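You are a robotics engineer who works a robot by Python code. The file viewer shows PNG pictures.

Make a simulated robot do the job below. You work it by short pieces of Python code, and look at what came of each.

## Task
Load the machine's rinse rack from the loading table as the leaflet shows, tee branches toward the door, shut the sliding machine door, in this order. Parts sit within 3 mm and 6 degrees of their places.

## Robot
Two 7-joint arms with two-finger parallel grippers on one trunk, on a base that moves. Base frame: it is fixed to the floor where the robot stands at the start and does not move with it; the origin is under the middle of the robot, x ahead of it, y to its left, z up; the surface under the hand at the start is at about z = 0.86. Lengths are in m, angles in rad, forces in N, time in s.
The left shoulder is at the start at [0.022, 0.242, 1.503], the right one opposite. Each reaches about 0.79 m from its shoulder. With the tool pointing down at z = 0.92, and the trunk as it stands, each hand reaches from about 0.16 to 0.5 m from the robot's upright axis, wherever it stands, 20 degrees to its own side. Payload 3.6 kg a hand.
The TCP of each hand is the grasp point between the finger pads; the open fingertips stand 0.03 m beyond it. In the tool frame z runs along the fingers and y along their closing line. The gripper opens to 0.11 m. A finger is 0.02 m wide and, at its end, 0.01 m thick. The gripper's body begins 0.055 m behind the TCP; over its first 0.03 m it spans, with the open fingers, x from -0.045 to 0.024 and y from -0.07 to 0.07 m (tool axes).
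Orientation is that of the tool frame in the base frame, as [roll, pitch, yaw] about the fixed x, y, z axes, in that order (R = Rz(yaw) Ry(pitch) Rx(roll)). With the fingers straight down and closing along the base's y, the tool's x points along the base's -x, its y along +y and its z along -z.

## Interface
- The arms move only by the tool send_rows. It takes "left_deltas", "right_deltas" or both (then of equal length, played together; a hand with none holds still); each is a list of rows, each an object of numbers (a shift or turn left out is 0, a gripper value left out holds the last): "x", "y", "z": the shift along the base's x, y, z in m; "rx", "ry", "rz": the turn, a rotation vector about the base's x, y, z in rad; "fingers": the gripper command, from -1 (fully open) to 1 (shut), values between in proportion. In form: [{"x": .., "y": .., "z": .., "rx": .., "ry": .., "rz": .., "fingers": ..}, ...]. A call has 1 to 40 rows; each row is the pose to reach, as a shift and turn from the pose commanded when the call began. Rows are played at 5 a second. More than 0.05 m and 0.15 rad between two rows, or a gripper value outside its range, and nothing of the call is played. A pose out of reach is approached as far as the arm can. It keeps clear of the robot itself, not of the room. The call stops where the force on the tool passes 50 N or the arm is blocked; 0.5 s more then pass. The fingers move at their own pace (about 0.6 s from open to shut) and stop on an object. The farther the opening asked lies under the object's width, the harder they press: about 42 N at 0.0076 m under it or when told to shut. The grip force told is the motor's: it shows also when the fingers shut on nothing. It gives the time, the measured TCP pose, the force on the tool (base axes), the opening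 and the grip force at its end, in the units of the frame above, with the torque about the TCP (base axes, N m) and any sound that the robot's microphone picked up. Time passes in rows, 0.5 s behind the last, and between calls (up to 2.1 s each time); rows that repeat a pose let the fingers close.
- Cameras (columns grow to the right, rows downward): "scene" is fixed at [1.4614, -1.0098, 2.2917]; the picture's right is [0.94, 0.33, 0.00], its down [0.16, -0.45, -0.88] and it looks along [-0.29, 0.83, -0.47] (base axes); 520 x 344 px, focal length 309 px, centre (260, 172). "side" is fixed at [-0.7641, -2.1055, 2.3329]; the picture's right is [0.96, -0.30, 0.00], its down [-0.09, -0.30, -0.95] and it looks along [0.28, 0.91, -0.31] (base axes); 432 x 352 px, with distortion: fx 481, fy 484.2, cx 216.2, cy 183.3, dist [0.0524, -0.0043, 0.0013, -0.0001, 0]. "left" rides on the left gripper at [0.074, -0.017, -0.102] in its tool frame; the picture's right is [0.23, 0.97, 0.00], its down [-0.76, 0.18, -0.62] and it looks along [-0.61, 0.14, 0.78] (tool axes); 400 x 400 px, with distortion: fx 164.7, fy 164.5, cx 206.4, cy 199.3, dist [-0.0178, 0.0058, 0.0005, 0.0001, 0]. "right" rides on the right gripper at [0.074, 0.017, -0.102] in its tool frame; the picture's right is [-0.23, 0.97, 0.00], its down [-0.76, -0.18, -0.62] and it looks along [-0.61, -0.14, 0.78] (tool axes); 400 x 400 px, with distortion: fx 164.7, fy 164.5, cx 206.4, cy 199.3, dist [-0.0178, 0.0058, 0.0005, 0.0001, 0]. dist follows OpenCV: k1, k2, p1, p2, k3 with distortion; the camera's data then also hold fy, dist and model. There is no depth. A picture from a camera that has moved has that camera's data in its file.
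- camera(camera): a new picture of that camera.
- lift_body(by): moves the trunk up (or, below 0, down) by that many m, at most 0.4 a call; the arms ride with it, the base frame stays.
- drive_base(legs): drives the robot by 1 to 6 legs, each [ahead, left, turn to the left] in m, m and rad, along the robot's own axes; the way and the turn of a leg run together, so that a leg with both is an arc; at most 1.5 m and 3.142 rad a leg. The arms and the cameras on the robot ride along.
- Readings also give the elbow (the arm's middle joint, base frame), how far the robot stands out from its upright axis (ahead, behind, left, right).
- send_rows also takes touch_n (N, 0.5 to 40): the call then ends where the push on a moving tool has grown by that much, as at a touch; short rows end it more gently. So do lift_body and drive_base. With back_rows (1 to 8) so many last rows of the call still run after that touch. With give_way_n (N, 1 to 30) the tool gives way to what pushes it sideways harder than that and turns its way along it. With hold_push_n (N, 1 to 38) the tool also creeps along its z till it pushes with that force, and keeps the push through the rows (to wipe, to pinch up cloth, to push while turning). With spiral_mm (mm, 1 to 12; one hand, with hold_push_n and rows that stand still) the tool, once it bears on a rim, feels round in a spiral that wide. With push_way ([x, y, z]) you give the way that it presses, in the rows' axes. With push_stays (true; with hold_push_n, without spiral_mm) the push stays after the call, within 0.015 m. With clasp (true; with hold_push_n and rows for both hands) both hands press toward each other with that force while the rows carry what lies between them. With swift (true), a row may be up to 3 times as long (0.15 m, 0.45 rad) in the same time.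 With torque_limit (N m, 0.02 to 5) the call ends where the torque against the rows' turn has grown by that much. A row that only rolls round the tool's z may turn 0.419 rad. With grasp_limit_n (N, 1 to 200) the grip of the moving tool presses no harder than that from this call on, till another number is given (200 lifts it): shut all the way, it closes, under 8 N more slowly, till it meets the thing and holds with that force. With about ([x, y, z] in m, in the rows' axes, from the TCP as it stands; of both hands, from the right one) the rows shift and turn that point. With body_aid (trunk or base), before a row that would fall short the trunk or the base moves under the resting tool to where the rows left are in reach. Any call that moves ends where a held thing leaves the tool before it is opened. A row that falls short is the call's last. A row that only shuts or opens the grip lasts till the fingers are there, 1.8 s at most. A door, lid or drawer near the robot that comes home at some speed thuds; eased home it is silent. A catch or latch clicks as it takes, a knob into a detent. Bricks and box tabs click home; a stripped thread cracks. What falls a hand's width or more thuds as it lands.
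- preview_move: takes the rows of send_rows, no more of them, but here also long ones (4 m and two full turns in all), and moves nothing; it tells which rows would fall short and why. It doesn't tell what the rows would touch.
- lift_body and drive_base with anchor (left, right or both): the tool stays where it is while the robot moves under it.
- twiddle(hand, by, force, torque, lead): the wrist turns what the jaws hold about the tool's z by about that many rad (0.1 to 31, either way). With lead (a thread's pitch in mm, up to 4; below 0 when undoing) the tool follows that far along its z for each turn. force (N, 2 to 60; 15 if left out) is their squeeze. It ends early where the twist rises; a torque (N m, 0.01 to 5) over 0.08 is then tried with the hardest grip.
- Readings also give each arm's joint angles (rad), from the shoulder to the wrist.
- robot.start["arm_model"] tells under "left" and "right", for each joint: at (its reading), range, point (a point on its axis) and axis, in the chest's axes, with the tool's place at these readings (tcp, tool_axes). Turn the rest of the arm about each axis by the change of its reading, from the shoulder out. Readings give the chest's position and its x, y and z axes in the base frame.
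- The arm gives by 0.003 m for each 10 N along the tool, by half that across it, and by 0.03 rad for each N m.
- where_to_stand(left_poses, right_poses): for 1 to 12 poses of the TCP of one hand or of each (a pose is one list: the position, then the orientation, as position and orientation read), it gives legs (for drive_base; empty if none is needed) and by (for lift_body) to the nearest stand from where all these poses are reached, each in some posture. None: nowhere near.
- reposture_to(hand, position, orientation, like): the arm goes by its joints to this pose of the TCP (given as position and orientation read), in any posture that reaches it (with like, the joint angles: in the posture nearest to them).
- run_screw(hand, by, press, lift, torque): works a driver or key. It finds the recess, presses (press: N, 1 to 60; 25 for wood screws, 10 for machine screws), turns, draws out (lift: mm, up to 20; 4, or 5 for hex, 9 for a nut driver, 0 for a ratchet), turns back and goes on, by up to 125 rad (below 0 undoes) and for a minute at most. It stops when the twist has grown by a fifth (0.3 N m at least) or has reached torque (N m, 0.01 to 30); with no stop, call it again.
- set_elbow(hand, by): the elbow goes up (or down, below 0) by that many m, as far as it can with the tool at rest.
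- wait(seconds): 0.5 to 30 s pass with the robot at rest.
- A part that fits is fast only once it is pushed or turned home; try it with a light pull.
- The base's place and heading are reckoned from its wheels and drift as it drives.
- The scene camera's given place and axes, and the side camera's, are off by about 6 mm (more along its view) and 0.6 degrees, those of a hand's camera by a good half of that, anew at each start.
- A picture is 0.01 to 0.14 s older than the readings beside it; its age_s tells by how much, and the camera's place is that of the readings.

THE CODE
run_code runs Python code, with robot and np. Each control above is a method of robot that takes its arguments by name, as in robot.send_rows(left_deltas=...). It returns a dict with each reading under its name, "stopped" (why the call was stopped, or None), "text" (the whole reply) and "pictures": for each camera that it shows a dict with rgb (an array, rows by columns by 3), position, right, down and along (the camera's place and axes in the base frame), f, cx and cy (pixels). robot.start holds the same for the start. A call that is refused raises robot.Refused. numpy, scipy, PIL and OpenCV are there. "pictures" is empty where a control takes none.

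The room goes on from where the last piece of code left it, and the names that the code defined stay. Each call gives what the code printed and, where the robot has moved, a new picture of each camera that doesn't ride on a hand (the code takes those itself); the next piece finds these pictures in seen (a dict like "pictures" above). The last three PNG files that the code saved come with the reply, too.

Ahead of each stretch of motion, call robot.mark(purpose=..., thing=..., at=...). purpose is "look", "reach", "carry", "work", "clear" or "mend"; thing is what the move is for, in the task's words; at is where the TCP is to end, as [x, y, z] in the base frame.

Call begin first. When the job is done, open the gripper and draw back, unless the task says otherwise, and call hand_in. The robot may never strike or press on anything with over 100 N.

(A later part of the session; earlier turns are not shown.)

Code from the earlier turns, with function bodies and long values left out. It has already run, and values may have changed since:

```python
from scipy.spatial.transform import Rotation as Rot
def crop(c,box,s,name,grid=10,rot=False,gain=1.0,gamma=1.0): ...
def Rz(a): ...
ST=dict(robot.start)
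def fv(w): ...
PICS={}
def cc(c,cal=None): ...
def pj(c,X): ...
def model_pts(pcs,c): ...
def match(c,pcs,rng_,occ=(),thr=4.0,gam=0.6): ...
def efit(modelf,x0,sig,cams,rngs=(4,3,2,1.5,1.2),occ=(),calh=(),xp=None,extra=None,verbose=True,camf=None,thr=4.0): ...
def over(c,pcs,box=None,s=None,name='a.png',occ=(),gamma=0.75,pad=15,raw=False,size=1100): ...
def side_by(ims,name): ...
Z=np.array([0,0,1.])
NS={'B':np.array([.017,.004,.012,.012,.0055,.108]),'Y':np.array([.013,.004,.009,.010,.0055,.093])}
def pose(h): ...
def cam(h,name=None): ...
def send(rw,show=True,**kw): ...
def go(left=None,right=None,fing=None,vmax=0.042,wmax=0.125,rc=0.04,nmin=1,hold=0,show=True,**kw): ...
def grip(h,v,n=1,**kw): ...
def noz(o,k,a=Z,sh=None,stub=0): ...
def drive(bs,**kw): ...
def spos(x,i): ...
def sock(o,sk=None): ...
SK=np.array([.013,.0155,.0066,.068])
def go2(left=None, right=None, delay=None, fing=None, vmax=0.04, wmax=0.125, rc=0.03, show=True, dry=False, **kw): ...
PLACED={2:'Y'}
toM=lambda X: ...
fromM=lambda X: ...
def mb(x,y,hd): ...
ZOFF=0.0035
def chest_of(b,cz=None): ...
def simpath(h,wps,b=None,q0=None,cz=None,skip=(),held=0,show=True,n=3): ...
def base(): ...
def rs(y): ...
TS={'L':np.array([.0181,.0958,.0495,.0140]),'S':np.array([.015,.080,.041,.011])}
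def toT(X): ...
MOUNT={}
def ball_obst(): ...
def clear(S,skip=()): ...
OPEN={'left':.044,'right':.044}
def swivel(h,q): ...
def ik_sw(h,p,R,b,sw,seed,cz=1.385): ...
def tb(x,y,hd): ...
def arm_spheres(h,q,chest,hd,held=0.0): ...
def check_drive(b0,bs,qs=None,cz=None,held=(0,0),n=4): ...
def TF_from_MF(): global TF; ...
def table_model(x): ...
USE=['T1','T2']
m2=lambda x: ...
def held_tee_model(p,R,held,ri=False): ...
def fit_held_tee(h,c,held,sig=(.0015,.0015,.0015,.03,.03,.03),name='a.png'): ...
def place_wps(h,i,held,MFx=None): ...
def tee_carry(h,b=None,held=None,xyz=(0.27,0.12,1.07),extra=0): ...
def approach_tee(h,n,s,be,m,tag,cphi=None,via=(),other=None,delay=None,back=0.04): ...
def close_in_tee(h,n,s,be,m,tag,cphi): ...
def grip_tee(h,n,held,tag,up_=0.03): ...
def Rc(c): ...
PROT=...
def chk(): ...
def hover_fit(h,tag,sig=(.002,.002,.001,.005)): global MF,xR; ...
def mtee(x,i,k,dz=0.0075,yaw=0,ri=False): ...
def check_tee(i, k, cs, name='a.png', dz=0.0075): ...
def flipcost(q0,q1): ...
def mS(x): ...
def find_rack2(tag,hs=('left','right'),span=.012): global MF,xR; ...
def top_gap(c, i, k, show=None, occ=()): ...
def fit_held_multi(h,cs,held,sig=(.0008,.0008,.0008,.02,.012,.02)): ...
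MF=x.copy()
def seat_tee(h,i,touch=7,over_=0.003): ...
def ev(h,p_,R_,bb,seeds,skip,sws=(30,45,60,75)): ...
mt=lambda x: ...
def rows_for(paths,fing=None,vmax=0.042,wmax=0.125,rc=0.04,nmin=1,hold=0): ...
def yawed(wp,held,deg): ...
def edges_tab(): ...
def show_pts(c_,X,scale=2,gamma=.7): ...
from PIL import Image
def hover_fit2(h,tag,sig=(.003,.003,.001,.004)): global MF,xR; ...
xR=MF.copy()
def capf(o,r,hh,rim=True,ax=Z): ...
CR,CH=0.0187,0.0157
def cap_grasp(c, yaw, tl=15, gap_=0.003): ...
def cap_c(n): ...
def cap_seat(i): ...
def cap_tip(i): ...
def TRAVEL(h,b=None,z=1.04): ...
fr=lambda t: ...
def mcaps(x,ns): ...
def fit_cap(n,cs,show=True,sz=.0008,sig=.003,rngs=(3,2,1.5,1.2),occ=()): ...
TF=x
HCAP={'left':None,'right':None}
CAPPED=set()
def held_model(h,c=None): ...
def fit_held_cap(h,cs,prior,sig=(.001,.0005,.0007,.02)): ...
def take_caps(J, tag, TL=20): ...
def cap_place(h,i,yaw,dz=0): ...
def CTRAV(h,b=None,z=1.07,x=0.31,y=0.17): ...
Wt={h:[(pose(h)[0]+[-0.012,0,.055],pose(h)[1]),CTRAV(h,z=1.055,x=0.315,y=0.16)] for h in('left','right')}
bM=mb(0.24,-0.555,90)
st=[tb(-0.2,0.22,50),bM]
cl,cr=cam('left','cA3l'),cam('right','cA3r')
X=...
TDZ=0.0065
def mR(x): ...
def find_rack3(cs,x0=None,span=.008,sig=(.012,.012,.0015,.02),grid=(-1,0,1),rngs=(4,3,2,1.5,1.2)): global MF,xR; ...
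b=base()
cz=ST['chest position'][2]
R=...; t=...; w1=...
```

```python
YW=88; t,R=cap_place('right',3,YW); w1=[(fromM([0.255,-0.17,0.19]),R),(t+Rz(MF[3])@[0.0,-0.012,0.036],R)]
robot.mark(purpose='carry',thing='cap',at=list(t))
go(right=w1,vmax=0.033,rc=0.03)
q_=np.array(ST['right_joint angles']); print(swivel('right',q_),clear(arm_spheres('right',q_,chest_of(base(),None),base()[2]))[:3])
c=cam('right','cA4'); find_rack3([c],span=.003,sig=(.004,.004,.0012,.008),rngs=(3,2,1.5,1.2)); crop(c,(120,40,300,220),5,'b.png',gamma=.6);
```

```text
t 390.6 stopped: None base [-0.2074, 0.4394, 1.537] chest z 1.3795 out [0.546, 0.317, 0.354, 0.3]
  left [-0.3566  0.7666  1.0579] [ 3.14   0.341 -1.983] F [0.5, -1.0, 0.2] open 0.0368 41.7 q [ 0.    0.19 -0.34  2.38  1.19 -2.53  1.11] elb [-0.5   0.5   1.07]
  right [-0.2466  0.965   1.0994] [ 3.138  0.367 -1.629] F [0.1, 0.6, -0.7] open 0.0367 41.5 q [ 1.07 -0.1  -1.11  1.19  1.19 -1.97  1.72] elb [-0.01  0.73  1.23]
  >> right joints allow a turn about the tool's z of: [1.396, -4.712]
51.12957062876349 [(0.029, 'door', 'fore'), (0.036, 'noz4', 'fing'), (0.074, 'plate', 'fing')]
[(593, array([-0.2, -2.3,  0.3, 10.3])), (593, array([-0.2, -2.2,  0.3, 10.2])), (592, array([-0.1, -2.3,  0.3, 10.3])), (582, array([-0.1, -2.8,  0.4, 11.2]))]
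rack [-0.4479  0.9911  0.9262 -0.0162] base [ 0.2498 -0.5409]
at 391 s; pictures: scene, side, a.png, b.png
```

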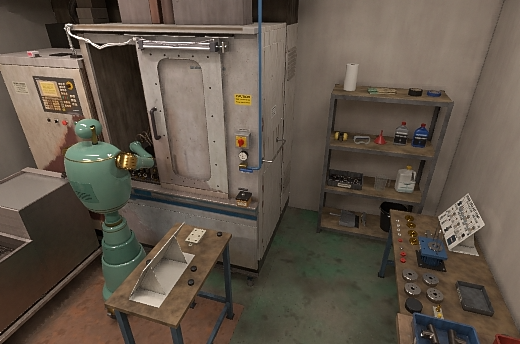

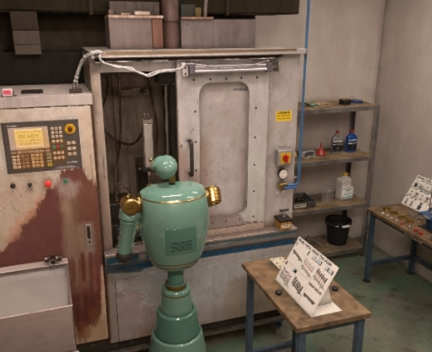

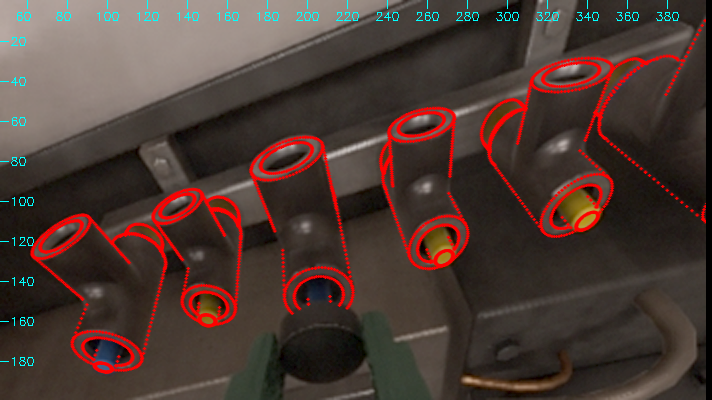

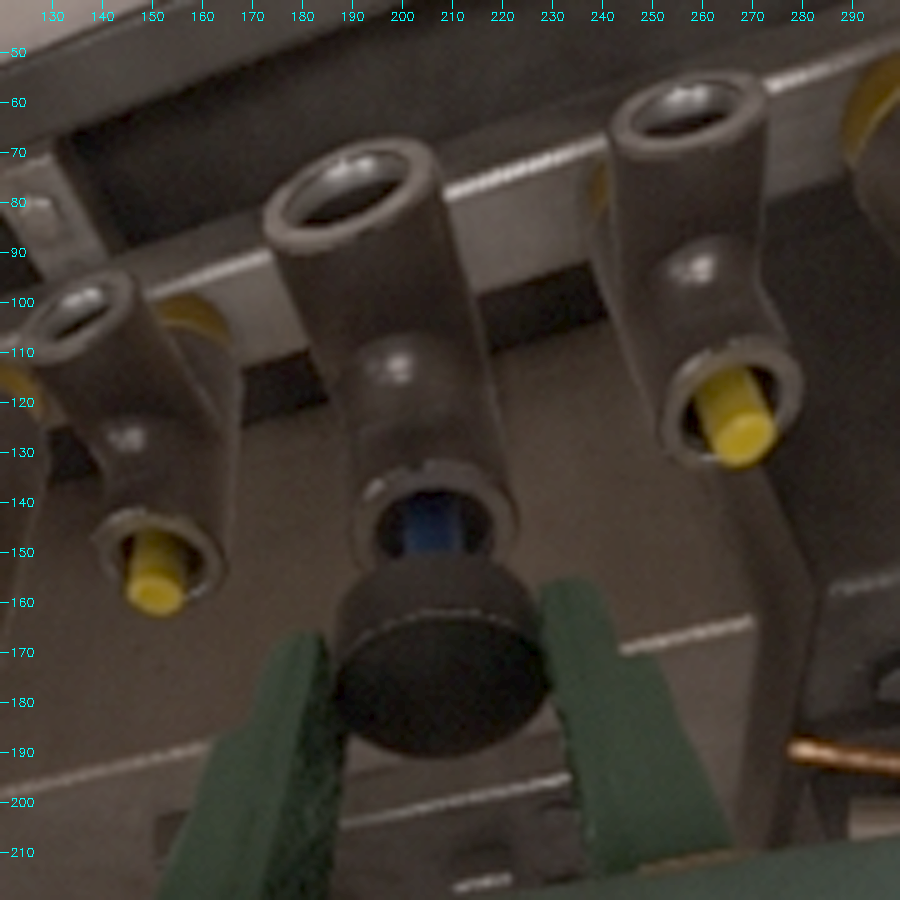

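```python
def fit_tip(h,i,cs,name='a.png'):
    # the nozzle's end, against the rack model; returns its place
    N=NS[PLACED[i]]; tip=cap_tip(i)+[0,0,0.0005]; Rm=Rz(MF[3]); occ=held_model(h,cs[-1])+[(*a[:6],'') for a in mtee(MF,i,MOUNT[i],dz=TDZ)][1:]
    top=cap_seat(i); r_,Lr,Lb,ri_=TS[MOUNT[i]]
    def mm(x): return [(tip+Rm@x[:3],Z,-0.016,-0.0008,N[4],N[4],'s1')]
    x,sd=efit(mm,np.zeros(3),[.001,.0008,.0004],cs,rngs=(2,1.5,1.2),occ=held_model(h,cs[-1])); print('tip off mm',(x*1000).round(1),'sd',(sd*1000).round(1))
    c_=cs[-1]; u_=pj(cc(c_),tip[None])[0]
    im=over(c_,mm(x)+held_model(h,c_)+[(top,Z,-0.002,0,r_,r_,'1n'),(top,Z,-0.002,0,ri_,ri_,'1n')],name=name,size=800,gamma=.6,pad=12)
    return tip+Rm@x
t,R=cap_place('right',3,YW)
go(right=[(t+[0,0,.021],R)],vmax=0.012)
c=cam('right','cA5'); find_rack3([c],grid=(0,),sig=(.002,.002,.001,.004),rngs=(2,1.5,1.2))
HCAP['right'],_=fit_held_cap('right',[PICS['cA4'],c],HCAP['right'],sig=(.0004,.0003,.0002,.005))
tp_=fit_tip('right',3,[c]); p,R=pose('right'); print('cap vs tip',Rz(-MF[3])@(p+R@HCAP['right'][0]-tp_)*1000,R@HCAP['right'][1])
```

```text
t 391.8 stopped: None base [-0.2074, 0.4394, 1.537] chest z 1.3795 out [0.558, 0.317, 0.354, 0.301]
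  left [-0.3565  0.7666  1.0579] [ 3.14   0.341 -1.983] F [0.2, -0.1, -0.2] open 0.0368 41.4 q [ 0.    0.19 -0.34  2.38  1.19 -2.53  1.11] elb [-0.5   0.5   1.07]
  right [-0.2448  0.9788  1.0841] [-3.141  0.358 -1.63 ] F [0.9, 0.4, -0.3] open 0.0367 41.8 q [ 1.08 -0.12 -1.12  1.09  1.15 -1.87  1.64] elb [-0.02  0.74  1.23]
  >> right joints allow a turn about the tool's z of: [1.571, -4.712]
[(571, array([ 0.4, -0.1, -0.2,  1.2]))]
rack [-0.4475  0.9909  0.926  -0.015 ] base [ 0.2489 -0.5411]
fit n,med px [(35, 0.32), (34, 0.22)]
right cap in hand [ 3.3 -0.5 36.1] shift [0.4 0.1 0. ] tilt -0.4 sd [0.1 0.1 0.2 4.4]
fit n,med px [(12, 0.5)]
tip off mm [-0.4 -0.2 -0. ] sd [0.3 0.8 0.4]
cap vs tip [-0.0242  0.2597  9.75  ] [-0.0016 -0.002   1.    ]
at 392 s; pictures: scene, side, a.png
```

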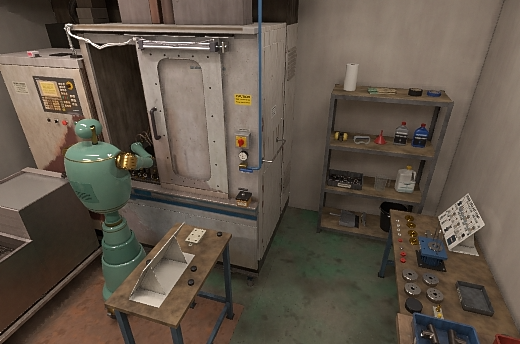

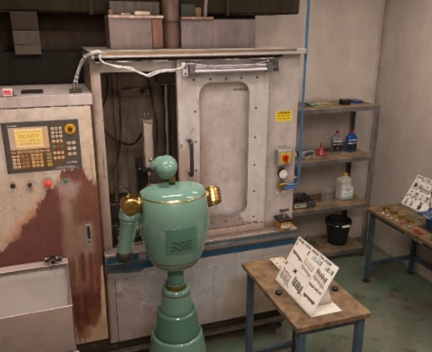

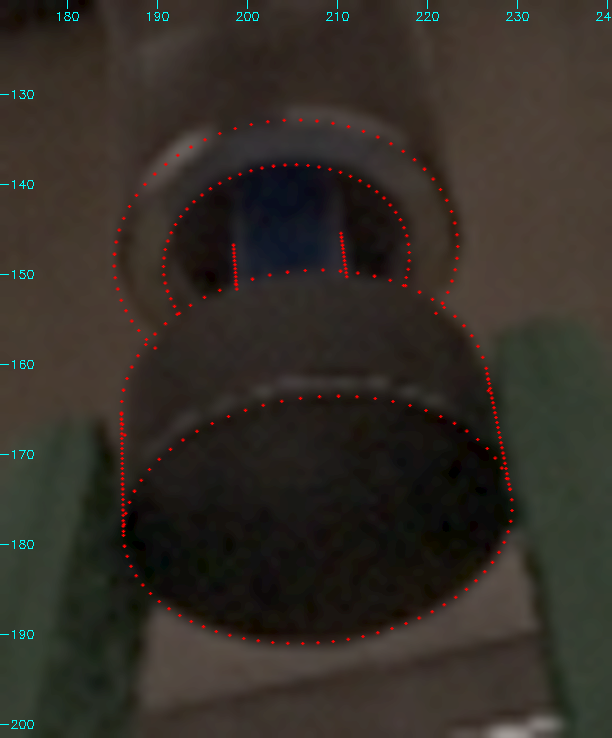

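```python
def lower_cap(h,i,tp_,touch=8,over_=0.003):
    p,R=pose(h); o=HCAP[h][0]; t=np.r_[tp_[:2],cap_seat(i)[2]]-R@o
    r=go(**{h:[(t+[0,0,max(p[2]-t[2]-0.004,0)],R),(t-[0,0,over_],R)]},vmax=0.004,rc=0.002,touch_n=touch)
    p,R=pose(h); print('cap vs seat mm',(Rz(-MF[3])@(p+R@o-np.r_[tp_[:2],cap_seat(i)[2]])*1000).round(1),'moment',r[h+'_moment'],[l for l in r['text'].split('\n') if 'heard' in l or 'sound' in l]); return r
r=lower_cap('right',3,tp_)
c=cam('right','cA6'); crop(c,(160,110,260,210),8,'b.png',gamma=.5);
```

```text
t 394.5 stopped: stopped in row 9 (right hand): the force on the tool changed by as much as was asked; the commanded pose now lies on the row's line, as far along as the tool got base [-0.2074, 0.4393, 1.537] chest z 1.3795 out [0.558, 0.317, 0.353, 0.302]
  left [-0.355   0.7663  1.0586] [ 3.14   0.34  -1.985] F [-0.6, 0.6, 0.1] open 0.0368 42.0 q [ 0.01  0.19 -0.34  2.38  1.2  -2.54  1.12] elb [-0.49  0.5   1.07]
  right [-0.2468  0.978   1.0649] [-3.139  0.363 -1.622] F [1.6, 1.1, 0.9] open 0.0367 42.1 q [ 1.05 -0.13 -1.14  1.06  1.1  -1.8   1.6 ] elb [-0.02  0.73  1.23]
  >> right joints allow a turn about the tool's z of: [1.571, -4.712] | stopped in row 9 (right hand): the force on the tool changed by as much as was asked; the commanded pose now lies on the row's line, as far along as the tool got
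cap vs seat mm [-1.7  0.7  2.6] moment [0.05, -0.06, -0.03] []
at 394 s; pictures: scene, side, b.png
```

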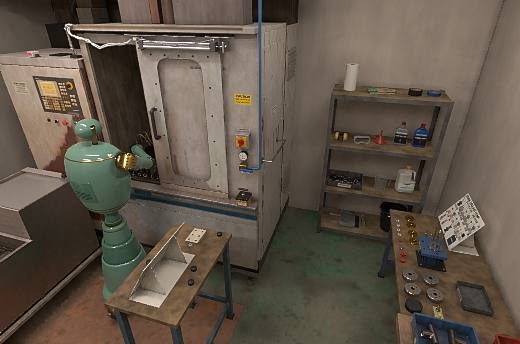

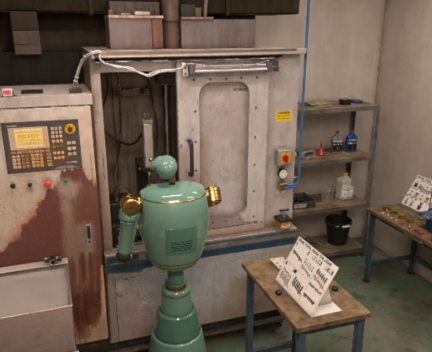

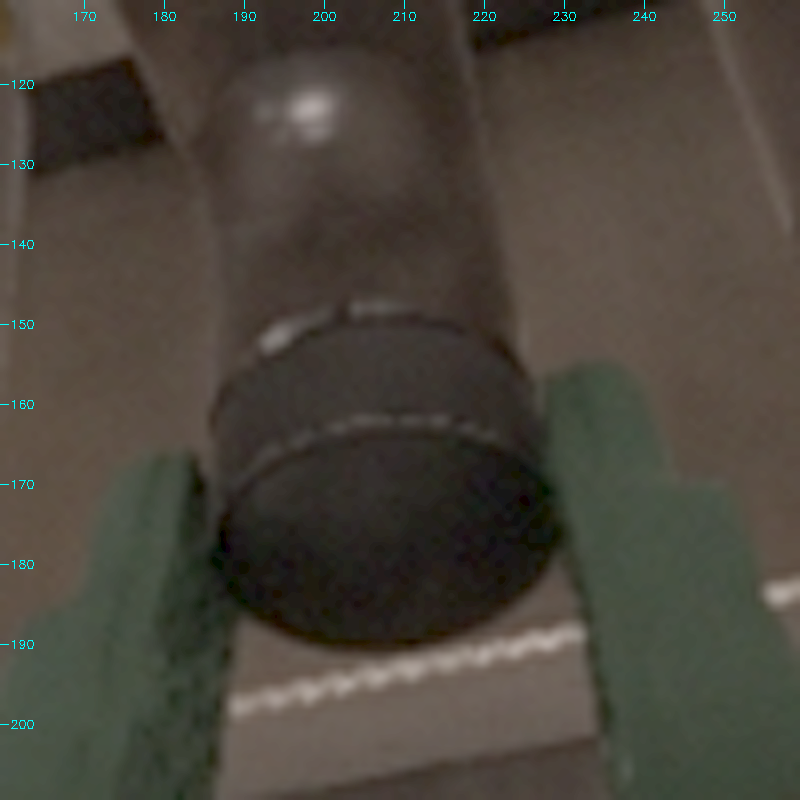

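```python
p0,_=pose('right'); robot.mark(purpose='work',thing='cap',at=list(p0-[0,0,.002]))
r=send({'right_deltas':[dict(x=0.0)]*5},hold_push_n=15,push_way=[0,0,-1]); print(r['text'].split('chest axes')[1]); p,R=pose('right'); print((p-p0)*1000,r['right_moment'])
c=cam('right','cA7'); side_by([crop(PICS['cA6'],(170,120,250,200),8,None,gamma=.5),crop(c,(170,120,250,200),8,None,gamma=.5)],'a.png')
```

```text
t 395.7 stopped: None base [-0.2074, 0.4394, 1.537] chest z 1.38 out [0.557, 0.317, 0.352, 0.302]
  left [-0.355   0.7659  1.0597] [ 3.138  0.34  -1.985] F [0.0, 0.2, -0.6] open 0.0368 41.8 q [ 0.01  0.19 -0.34  2.38  1.2  -2.54  1.12] elb [-0.49  0.5   1.07]
  right [-0.2458  0.9783  1.0619] [-3.141  0.367 -1.621] F [4.0, 1.8, 15.4] open 0.0367 41.7 q [ 1.05 -0.13 -1.14  1.05  1.09 -1.79  1.59] elb [-0.02  0.73  1.23]
  >> right joints allow a turn about the tool's z of: [1.571, -4.712]
: [[0.0325, 0.999, -0.0305], [-0.9995, 0.0325, 0.0004], [0.0014, 0.0305, 0.9995]]
[ 0.734  -0.2527 -2.3672] [-0.02, -0.05, -0.05]
at 396 s; pictures: scene, side, a.png
```

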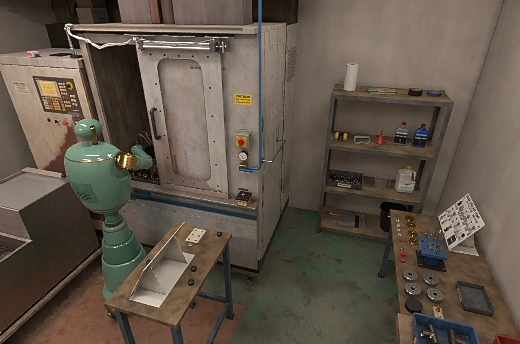

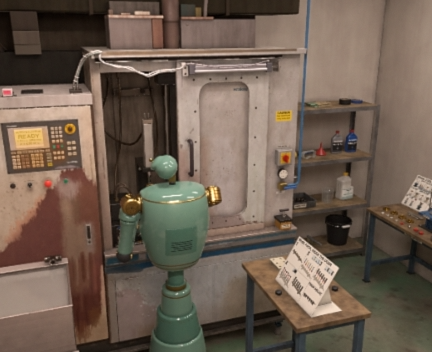

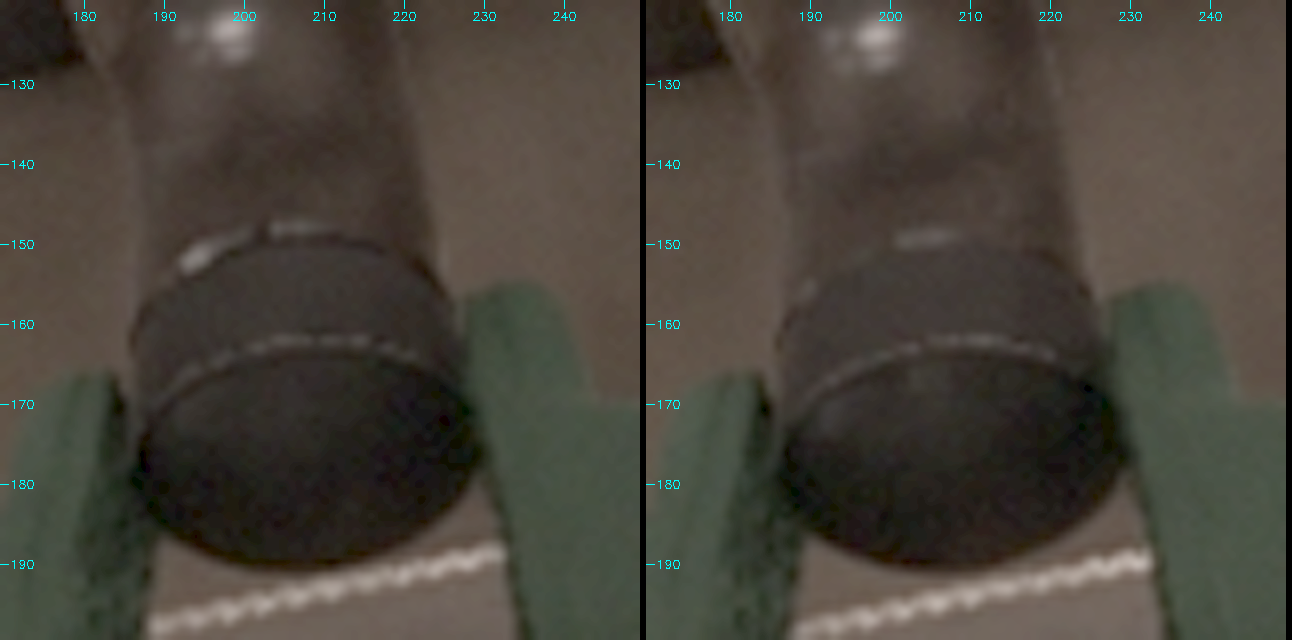

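```python
p0,_=pose('right')
r=send({'right_deltas':[dict(x=0.0)]*5},hold_push_n=28,push_way=[0,0,-1]); print(r['text'].split('chest axes')[1]); p,R=pose('right'); print((p-p0)*1000,r['right_moment'])
c=cam('right','cA8'); side_by([crop(PICS['cA7'],(170,120,250,200),8,None,gamma=.5),crop(c,(170,120,250,200),8,None,gamma=.5)],'a.png')
```

```text
t 397.0 stopped: None base [-0.2074, 0.4394, 1.537] chest z 1.3798 out [0.557, 0.317, 0.352, 0.303]
  left [-0.3556  0.7657  1.0601] [ 3.138  0.34  -1.985] F [-0.5, 0.2, -0.4] open 0.0368 41.6 q [ 0.01  0.19 -0.34  2.38  1.2  -2.54  1.11] elb [-0.49  0.5   1.07]
  right [-0.246   0.9782  1.0617] [-3.137  0.377 -1.619] F [5.3, 2.4, 25.8] open 0.0367 41.9 q [ 1.05 -0.13 -1.14  1.05  1.08 -1.79  1.59] elb [-0.02  0.73  1.23]
  >> right joints allow a turn about the tool's z of: [1.571, -4.538]
: [[0.0325, 0.999, -0.0295], [-0.9995, 0.0325, 0.0008], [0.0017, 0.0295, 0.9996]]
[0.138  0.1227 0.1467] [0.16, -0.19, 0.0]
at 397 s; pictures: scene, side, a.png
```

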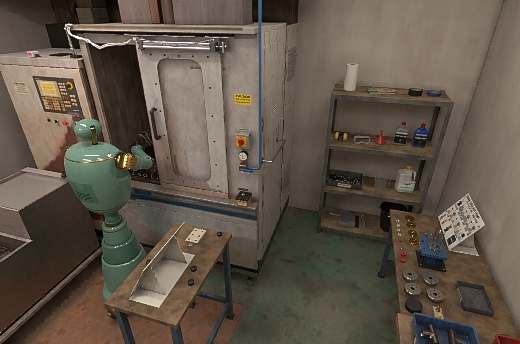

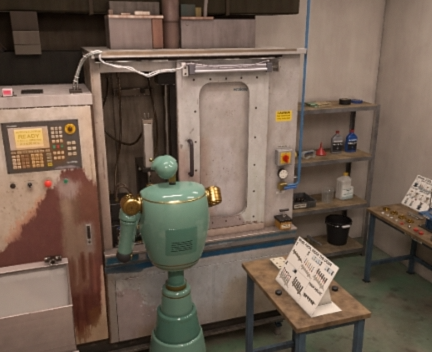

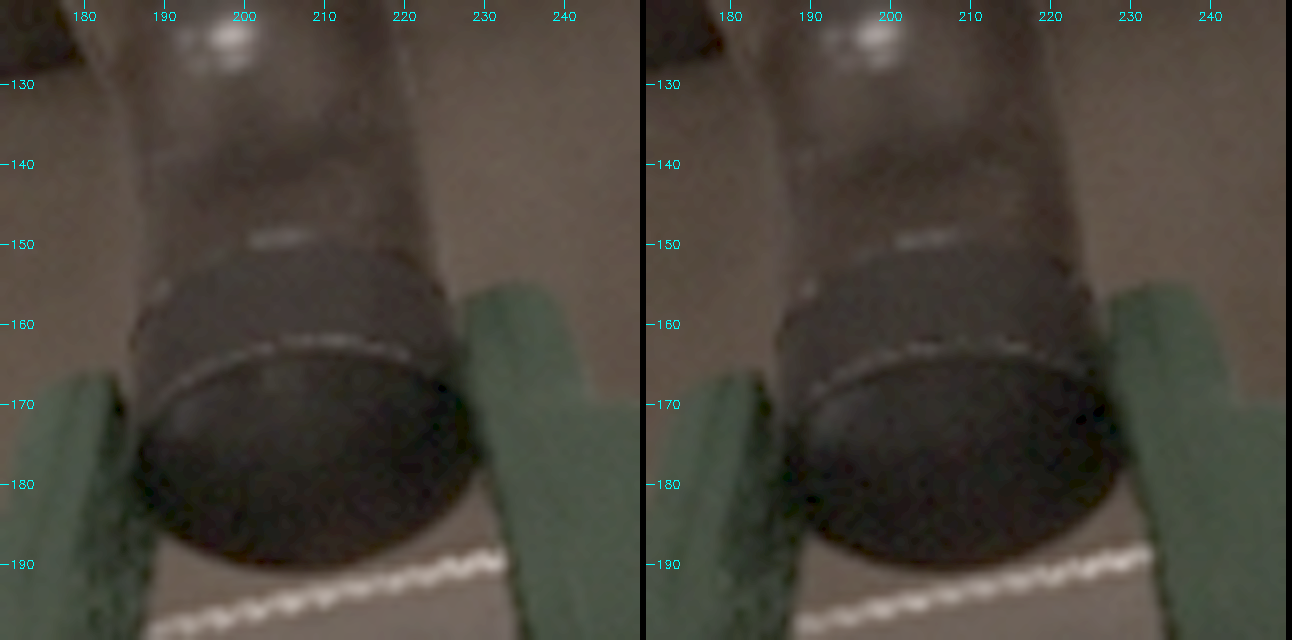

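```python
robot.mark(purpose='clear',thing='cap',at=list(CTRAV('right')[0]))
r=grip('right',fv(0.05)); OPEN['right']=r['right_opening']; HCAP['right']=None; CAPPED.add(3)
def check_cap(h,i,tag,name='a.png'):
    c_=cam(h,tag); Rm=Rz(MF[3]); r_,Lr,Lb,ri_=TS[MOUNT[i]]
    global xR
    occ=held_model('left')+held_model('right')
    x0,_=efit(lambda x:[a for a in mR(x) if abs(a[3]-CH)>1e-9],MF,(.002,.002,.0015,.004),[c_],rngs=(2,1.5,1.2),occ=occ+capf(cap_seat(i),CR,CH),verbose=False)
    s_=spos(x0,i)+[0,0,TDZ+Lr]
    m_=lambda x:capf(s_+Rm@x[:3],CR,CH,ax=Rm@Rot.from_rotvec([x[3],x[4],0]).as_matrix()@Z)
    x,sd=efit(m_,np.zeros(5),[.001,.0006,.002,.03,.03],[c_],rngs=(2.5,2,1.5,1.2)); print('cap',i,'vs seat mm',(x[:3]*1000).round(1),'tilt deg',np.degrees(x[3:]).round(1),'sd',(sd[:3]*1000).round(1))
    u_=pj(cc(c_),(s_+[0,0,.005])[None])[0].round().astype(int)
    side_by([over(c_,m_(x),name=None,size=550,gamma=.5,pad=15),crop(c_,(u_[0]-40,u_[1]-45,u_[0]+40,u_[1]+35),7,None,gamma=.5)],name)
check_cap('right',3,'cA9')
b=base(); p,R=pose('right'); pe,Re=CTRAV('right',z=1.055,x=0.31,y=0.2)
wr=[(p+[0,-0.004,.035],R),(fromM([0.225,-0.12,0.185]),R),(fromM([0.3,-0.21,0.165]),Re),(pe,Re)]
simpath('right',wr,n=5)
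YW=62; t,R=cap_place('left',5,YW); wl=[(fromM([0.2,-0.15,0.19]),R),(t+Rz(MF[3])@[-0.03,-0.045,0.05],R),(t+[0,0,0.023],R)]
simpath('left',wl+[(t,R)],n=5,skip=('noz6','tee6'))
for dl in(4,7): go2(left=wl,right=wr,delay={'left':dl},dry=True,vmax=0.034,rc=0.02)
```

```text
t 398.8 stopped: None base [-0.2074, 0.4394, 1.537] chest z 1.3792 out [0.56, 0.317, 0.353, 0.301]
  left [-0.3561  0.7646  1.0588] [ 3.141  0.341 -1.985] F [-0.2, -0.4, 0.9] open 0.0368 41.8 q [ 0.01  0.19 -0.34  2.39  1.2  -2.54  1.11] elb [-0.49  0.5   1.07]
  right [-0.2464  0.9801  1.0625] [ 3.141  0.365 -1.622] F [-0.2, 0.0, -0.8] open 0.0499 0.1 q [ 1.05 -0.13 -1.13  1.05  1.09 -1.79  1.59] elb [-0.02  0.74  1.23]
  >> right joints allow a turn about the tool's z of: [1.571, -4.712]
fit n,med px [(69, 0.16)]
cap 3 vs seat mm [-0.5  0.6 -0.2] tilt deg [ 1.2 -0.2] sd [0.1 0.4 0.3]
right q [ 0.4   0.93 -0.86  2.42  1.24 -1.85  1.35] err 0.0 lim 0.09 elb [0.28 0.55 1.19] [(0.027, 'fing', 'tee4', 0.06), (0.032, 'fore', 'door', 0.06), (0.04, 'fing', 'noz4', 0.12), (0.062, 'fing', 'blk1', 0.06), (0.062, 'fing', 'blk3', 0.06)]
left q [ 0.9  -0.23 -0.79  1.03  0.89 -1.75  0.87] err 0.0 lim 0.03 elb [-0.35  0.72  1.2 ] [(0.033, 'fing', 'tee5', 1.0), (0.034, 'body', 'door', 1.0), (0.036, 'fing', 'blk3', 1.0), (0.042, 'fing', 'noz5', 0.93), (0.046, 'fing', 'plate', 1.0)]
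17 rows; arm gap (np.float64(0.004), 7) every row is in reach
20 rows; arm gap (np.float64(0.035), 4) every row is in reach
at 399 s; pictures: scene, side, a.png
```

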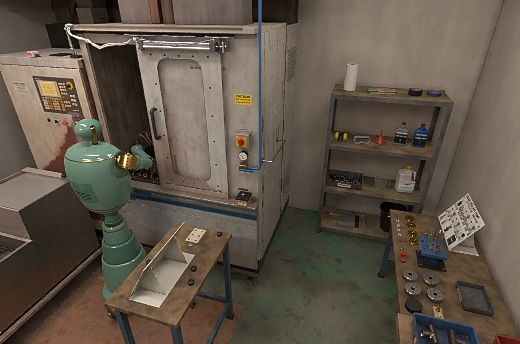

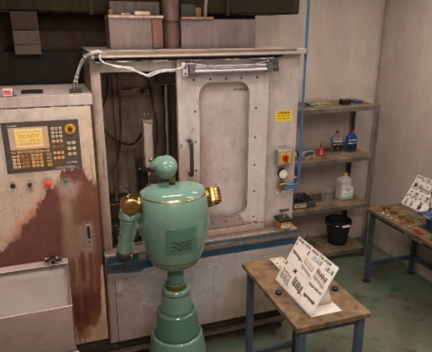

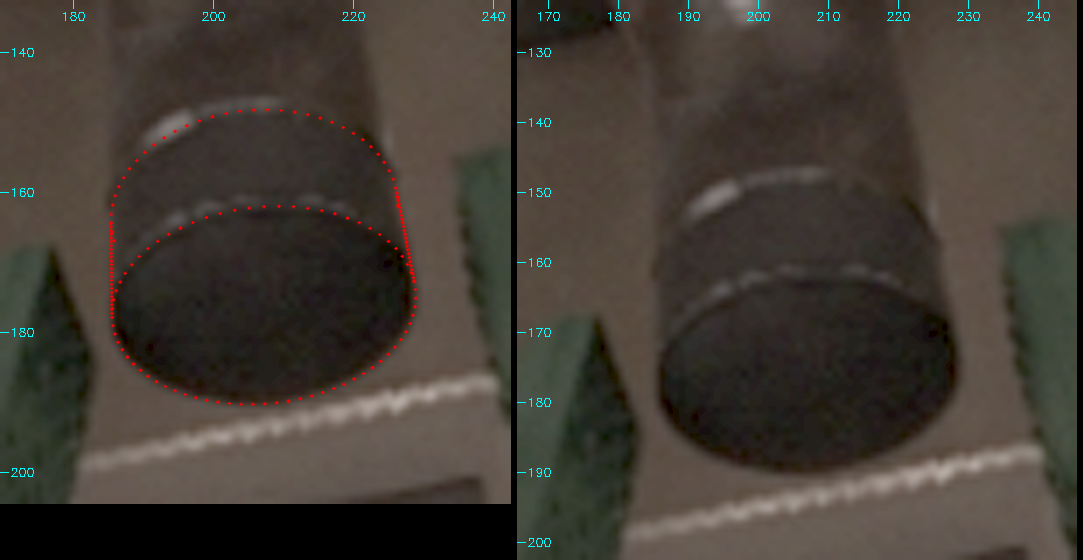

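```python
_ball0=ball_obst
def ball_obst():
    T,M=_ball0()
    for i in CAPPED:
        z=TDZ+TS[MOUNT[i]][1]+0.010
        for a_ in np.arange(6)*np.pi/3: M.append((SK[3]*i+0.011*np.cos(a_),0.011*np.sin(a_),z,0.009,'cap%d'%(i+1)))
    return T,M
PROT['ball_obst']=ball_obst
p,R=pose('right')
wr=[(p+[0,-0.004,.035],R),(fromM([0.24,-0.11,0.185]),R),(fromM([0.32,-0.21,0.165]),Re),(pe,Re)]
q_,em,o=simpath('right',wr,n=5); go2(left=wl,right=wr,delay={'left':8},dry=True,vmax=0.034,rc=0.02)
assert o[0][0]>0.01
robot.mark(purpose='carry',thing='cap',at=list(t))
go2(left=wl,right=wr,delay={'left':8},vmax=0.034,rc=0.02)
def cap_align(h,i,tag,span=.003):
    q_=np.array(ST[h+'_joint angles']); print('swivel',round(swivel(h,q_)),[c_ for c_ in clear(arm_spheres(h,q_,chest_of(base(),None),base()[2])) if c_[2]!='fing'][:3])
    c=cam(h,tag); find_rack3([c],span=span,sig=(.004,.004,.0012,.008),rngs=(3,2,1.5,1.2))
    Image.open('a.png').save('b.png')
    HCAP[h],_=fit_held_cap(h,[c],HCAP[h],sig=(.0004,.0003,.0002,.005))
    tp_=fit_tip(h,i,[c]); p,R=pose(h); print('cap vs tip',Rz(-MF[3])@(p+R@HCAP[h][0]-tp_)*1000,R@HCAP[h][1]); return tp_
tp_=cap_align('left',5,'cA10')
```

```text
right q [ 0.4   0.93 -0.86  2.42  1.24 -1.85  1.35] err 0.0 lim 0.09 elb [0.28 0.55 1.19] [(0.016, 'fing', 'cap4', 0.06), (0.032, 'fore', 'door', 0.06), (0.062, 'fing', 'blk3', 0.06), (0.063, 'fing', 'blk1', 0.06), (0.081, 'fing', 'plate', 0.12)]
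21 rows; arm gap (np.float64(0.05), 4) every row is in reach
t 403.7 stopped: None base [-0.2074, 0.4394, 1.537] chest z 1.3792 out [0.572, 0.317, 0.306, 0.557]
  left [-0.111   0.9784  1.085 ] [ 3.137  0.363 -2.078] F [0.0, 0.9, -0.8] open 0.0368 41.6 q [ 0.92 -0.25 -0.74  1.05  0.9  -1.83  0.89] elb [-0.34  0.72  1.2 ]
  right [0.0032 0.7457 1.044 ] [-3.141  0.345 -1.222] F [0.6, 0.5, -0.7] open 0.0499 0.1 q [ 0.46  0.96 -0.98  2.4   1.16 -1.75  1.36] elb [0.28 0.55 1.2 ]
  >> left joints allow a turn about the tool's z of: [4.014, -1.047] | right joints allow a turn about the tool's z of: [2.269, -4.538]
swivel 26 [(0.034, 'door', 'body'), (0.144, 'handle', 'wrist'), (0.174, 'hose', 'body')]
[(309, array([-0.3, -1.3,  1.2, -0.4])), (307, array([-0.3, -2.1, -0.1,  3.7])), (307, array([-0.3, -2.1, -0. ,  3.7])), (300, array([ 0. , -2.6,  0.4,  4.4]))]
rack [-0.4478  0.9897  0.9272 -0.0154] base [ 0.2498 -0.5396]
fit n,med px [(38, 0.26)]
left cap in hand [ 4.4 -0.  35.9] shift [ 0.3 -0.1  0. ] tilt -0.2 sd [0.2 0.2 0.2 4.7]
fit n,med px [(24, 0.2)]
tip off mm [-1.1 -1.  -0.2] sd [0.2 0.4 0.4]
cap vs tip [1.8935 2.5588 9.9921] [-0.0005 -0.0037  1.    ]
at 404 s; pictures: scene, side, b.png, a.png
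```

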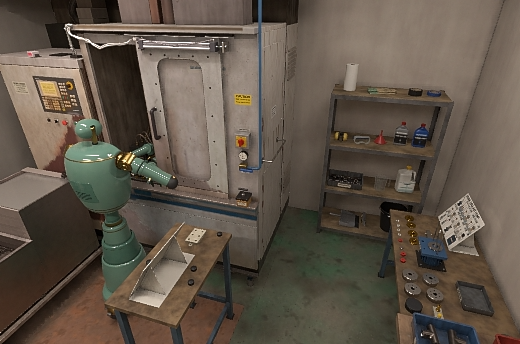

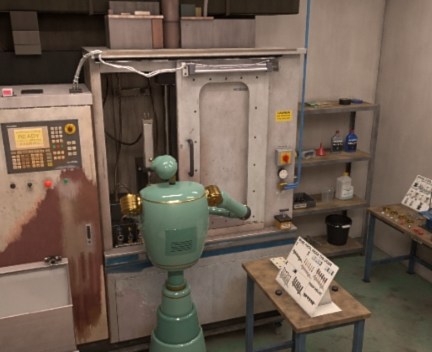

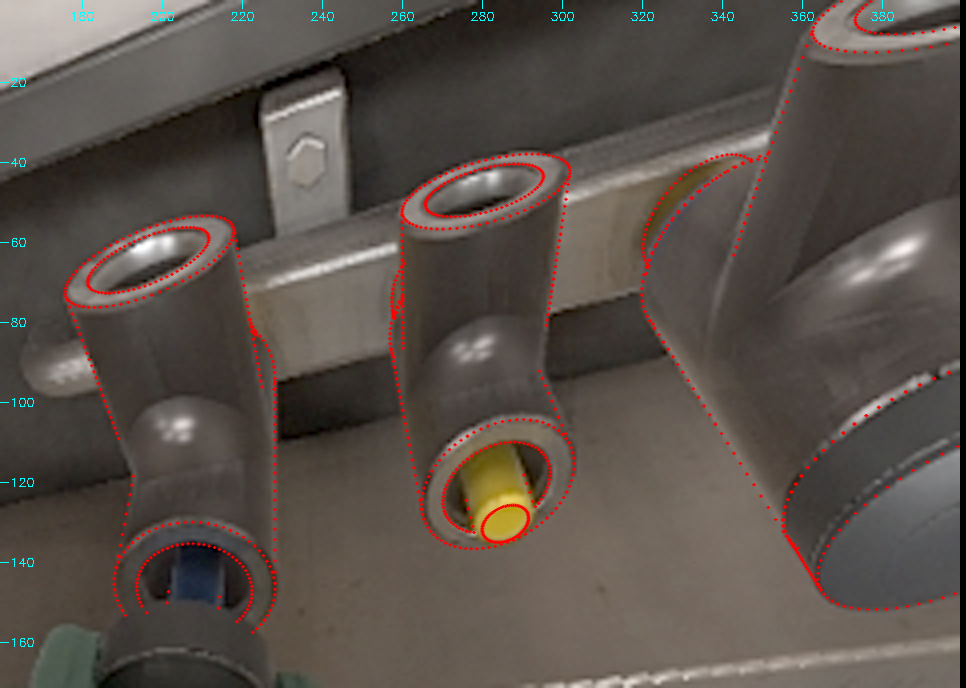

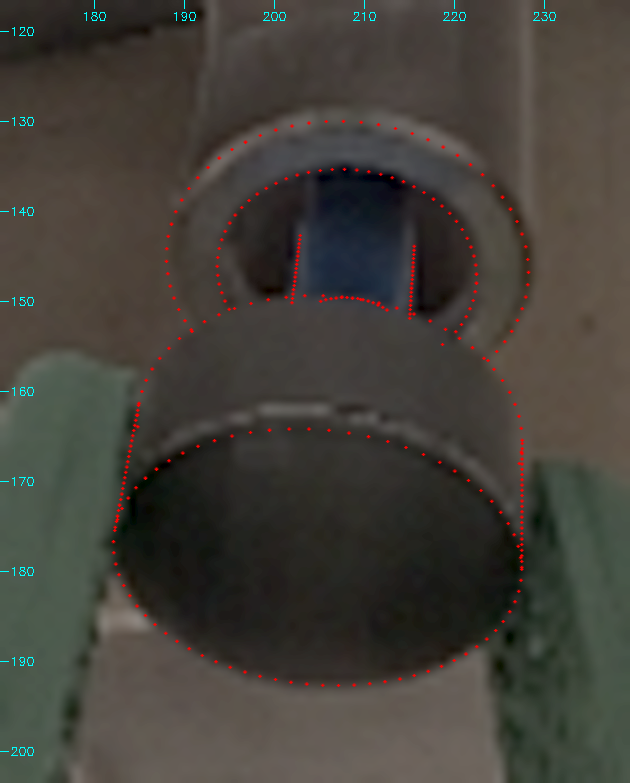

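```python
tp_=cap_tip(5)+Rz(MF[3])@[-0.0008,-0.0005,0]
r=lower_cap('left',5,tp_,touch=13,over_=0.003)
c=cam('left','cA11'); crop(c,(160,110,260,210),8,'b.png',gamma=.5);
```

```text
t 405.7 stopped: None base [-0.2074, 0.4394, 1.537] chest z 1.3793 out [0.57, 0.317, 0.306, 0.557]
  left [-0.113   0.9779  1.0647] [ 3.137  0.366 -2.079] F [-1.1, 1.2, 5.7] open 0.0368 42.0 q [ 0.89 -0.24 -0.76  1.03  0.86 -1.76  0.86] elb [-0.35  0.72  1.2 ]
  right [0.0031 0.7455 1.0441] [-3.141  0.345 -1.222] F [-0.6, -0.6, 0.7] open 0.0499 0.1 q [ 0.46  0.96 -0.98  2.4   1.16 -1.75  1.36] elb [0.28 0.55 1.2 ]
  >> left joints allow a turn about the tool's z of: [4.014, -1.047]
cap vs seat mm [-0.3  1.   0.6] moment [-0.03, 0.04, 0.03] []
at 406 s; pictures: scene, side, b.png
```

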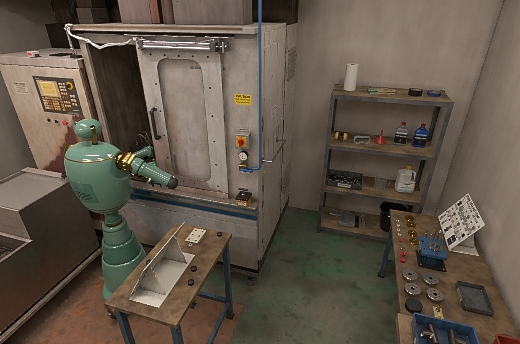

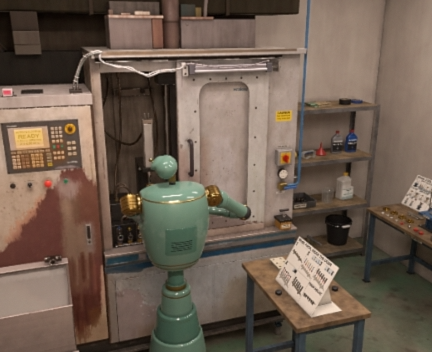

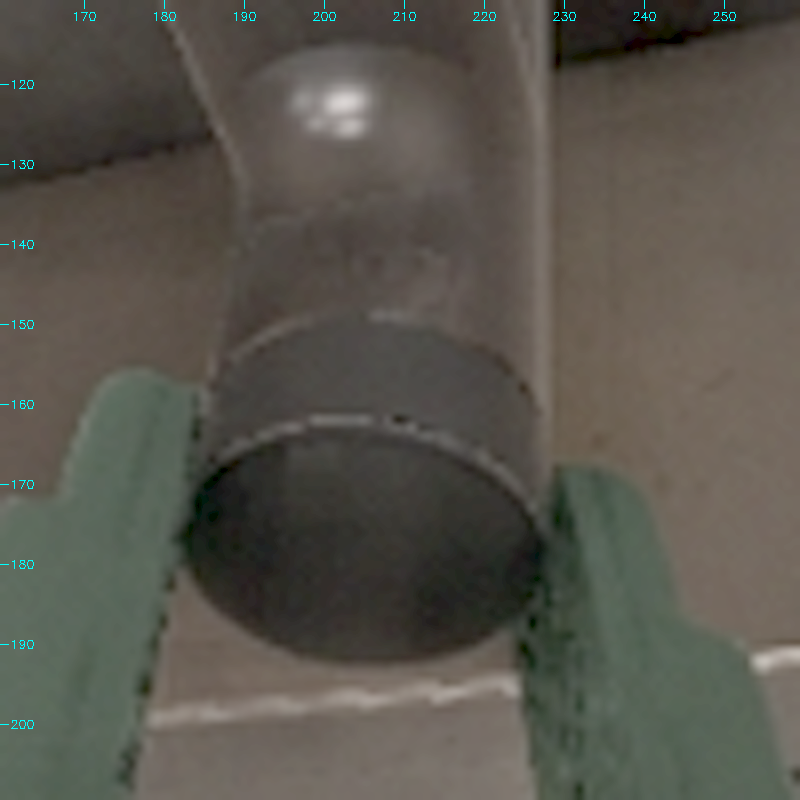

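```python
robot.mark(purpose='clear',thing='cap',at=list(CTRAV('left')[0]))
r=grip('left',fv(0.05)); OPEN['left']=r['left_opening']; HCAP['left']=None; CAPPED.add(5)
check_cap('left',5,'cA12')
TF_from_MF(); b=base(); p,R=pose('left'); pe,Re=CTRAV('left',z=1.055,x=0.315,y=0.17)
wl=[(p+[0,-0.004,.035],R),(fromM([0.285,-0.08,0.19]),R),(fromM([0.18,-0.18,0.175]),Re),(pe,Re)]
qL,em,o=simpath('left',wl,n=5); go2(left=wl,dry=True,vmax=0.036,rc=0.02)
qs={'left':qL,'right':ST['right_joint angles']}; bE=tb(1.03,0.29,171)
st=[tb(-0.1,-0.62,92),tb(1.07,-0.55,130),bE]; check_drive(b,st,qs,n=7)
for h,n,yw in(('left','C5',-20),('right','C4',20)):
    pc_,Rc_,hc=cap_grasp(cap_c(n),np.degrees(bE[2])+yw,20); simpath(h,[(pc_+[0.012,0,.075],Rc_),(pc_,Rc_)],b=bE,q0=qs[h],skip=(n,'table'),n=4)
```

```text
t 406.7 stopped: None base [-0.2074, 0.4394, 1.537] chest z 1.3792 out [0.574, 0.317, 0.306, 0.557]
  left [-0.113   0.9782  1.0661] [ 3.138  0.361 -2.076] F [-0.1, -0.2, -0.1] open 0.05 0.2 q [ 0.89 -0.24 -0.76  1.03  0.87 -1.77  0.86] elb [-0.35  0.72  1.2 ]
  right [0.0032 0.7457 1.044 ] [-3.141  0.345 -1.222] F [0.3, 0.0, 0.1] open 0.0499 0.2 q [ 0.46  0.96 -0.98  2.4   1.16 -1.75  1.36] elb [0.28 0.55 1.2 ]
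  >> left joints allow a turn about the tool's z of: [4.014, -1.047]
fit n,med px [(76, 0.25)]
cap 5 vs seat mm [-0.3  0.5 -0.2] tilt deg [ 1.3 -0.5] sd [0.2 0.4 0.3]
left q [ 0.08  0.42 -0.44  2.39  1.25 -2.37  1.21] err 0.0 lim 0.09 elb [-0.56  0.52  1.09] [(0.015, 'fing', 'cap6', 0.07), (0.034, 'body', 'door', 0.07), (0.049, 'fing', 'plate', 0.07), (0.052, 'fing', 'blk3', 0.07), (0.073, 'fing', 'cap4', 0.33)]
13 rows; arm gap (np.float64(0.129), 4) every row is in reach
drive [(0.068, 'R', 'body', 'door', 0.0), (0.079, 'R', 'upper', 'gusA4', 0.64), (0.081, 'R', 'fing', 'sill', 0.0), (0.085, 'B', 'base', 'sill', 0.0), (0.088, 'L', 'fing', 'sill', 0.0), (0.095, 'R', 'upper', 'gusB4', 0.36), (0.113, 'R', 'upper', 'leaf8', 0.71)]
left q [ 0.11  0.39 -0.51  1.74  0.76 -1.51  0.63] err 0.0 lim 0.2 elb [ 0.9  -0.07  1.09] [(0.044, 'fing', 'C6', 1.0), (0.059, 'fing', 'gusB0', 1.0), (0.083, 'body', 'leaf8', 0.62)]
right q [ 0.53  0.55 -1.04  1.55  0.9  -1.3   0.89] err 0.0 lim 0.21 elb [0.94 0.66 1.14] [(0.03, 'fing', 'leg3', 1.0), (0.08, 'fing', 'holder', 1.0), (0.121, 'fore', 'sw', 0.67), (0.13, 'upper', 'pipe', 0.33)]
at 407 s; pictures: scene, side, a.png
```

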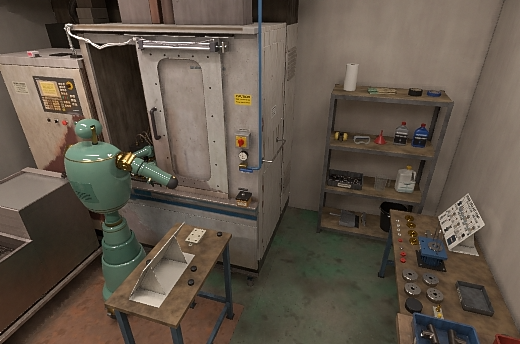

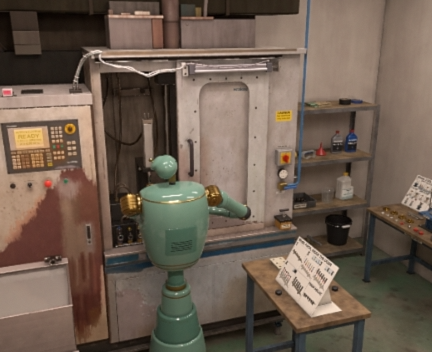

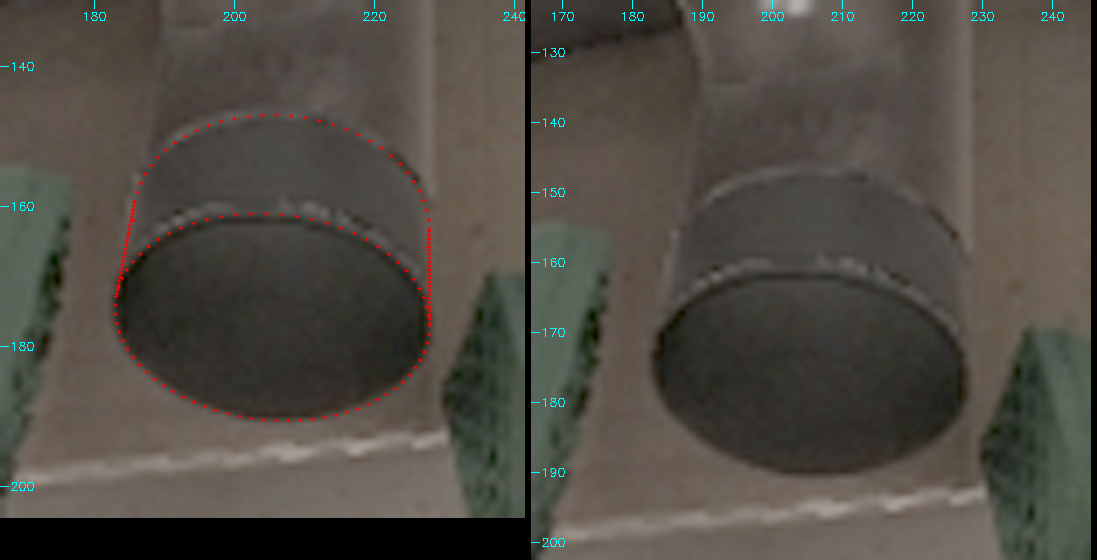

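```python
go2(left=wl,vmax=0.036,rc=0.02)
robot.mark(purpose='reach',thing='caps',at=list(cap_c('C5')+[0,0,.035]))
r=drive([tb(-0.16,-0.62,92),tb(1.1,-0.55,130)]); print(toT(np.r_[base()[:2],0]))
check_drive(base(),[bE],{h:ST[h+'_joint angles'] for h in('left','right')},n=4)
r=drive([bE]); print(toT(np.r_[base()[:2],0]))
cl,cr=cam('left','cBl'),cam('right','cBr'); USE[:]=[]
mt=lambda x:table_model(x)+mcaps(x,('C4','C5','C6'))
side_by([over(c_,mt(TF),name=None,size=750,gamma=.7) for c_ in (cl,cr)],'a.png')
```

```text
t 409.9 stopped: None base [-0.2074, 0.4394, 1.537] chest z 1.3794 out [0.352, 0.317, 0.385, 0.556]
  left [-0.3674  0.7669  1.0511] [-3.141  0.349 -1.988] F [0.5, -0.3, 0.0] open 0.05 0.1 q [ 0.    0.28 -0.35  2.38  1.17 -2.4   1.07] elb [-0.53  0.5   1.08]
  right [0.003  0.7456 1.0441] [-3.141  0.345 -1.222] F [-0.1, 0.0, -0.6] open 0.0499 0.0 q [ 0.46  0.96 -0.98  2.4   1.16 -1.75  1.36] elb [0.28 0.55 1.2 ]
  >> left joints allow a turn about the tool's z of: [4.538, -1.047]
t 424.8 stopped: None base [1.0595, -0.6277, 2.181] chest z 1.3774 out [0.352, 0.315, 0.384, 0.556]
  left [ 0.7355 -0.4606  1.0488] [ 3.14   0.35  -1.347] F [0.0, -0.3, -0.1] open 0.05 0.0 q [ 0.    0.28 -0.35  2.38  1.17 -2.41  1.07] elb [ 0.77 -0.77  1.07]
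  right [ 1.0422 -0.2557  1.0401] [-3.14   0.345 -0.58 ] F [0.8, -0.4, -0.2] open 0.0499 0.0 q [ 0.46  0.96 -0.98  2.4   1.16 -1.75  1.36] elb [ 1.38 -0.25  1.2 ]
  >> cut short: leg 2
[ 1.084  -0.5839  0.    ]
drive [(0.123, 'B', 'base', 'leg3', 1.0), (0.125, 'L', 'body', 'leaf8', 1.0), (0.133, 'R', 'upper', 'rail', 1.0), (0.138, 'R', 'upper', 'pipe', 1.0)]
t 430.4 stopped: None base [1.0413, 0.2427, 2.935] chest z 1.378 out [0.352, 0.31, 0.384, 0.557]
  left [0.6919 0.1421 1.0476] [-3.141  0.348 -0.59 ] F [-0.3, 0.7, -0.3] open 0.05 0.1 q [ 0.    0.28 -0.35  2.38  1.17 -2.41  1.07] elb [ 0.93 -0.06  1.07]
  right [0.7756 0.5021 1.0401] [-3.141  0.343  0.173] F [0.1, -0.4, -0.6] open 0.0499 0.0 q [ 0.46  0.96 -0.98  2.4   1.16 -1.75  1.36] elb [1.02 0.74 1.2 ]
  >> cut short: leg 1
[1.0281 0.2816 0.    ]
at 430 s; pictures: scene, side, a.png
```

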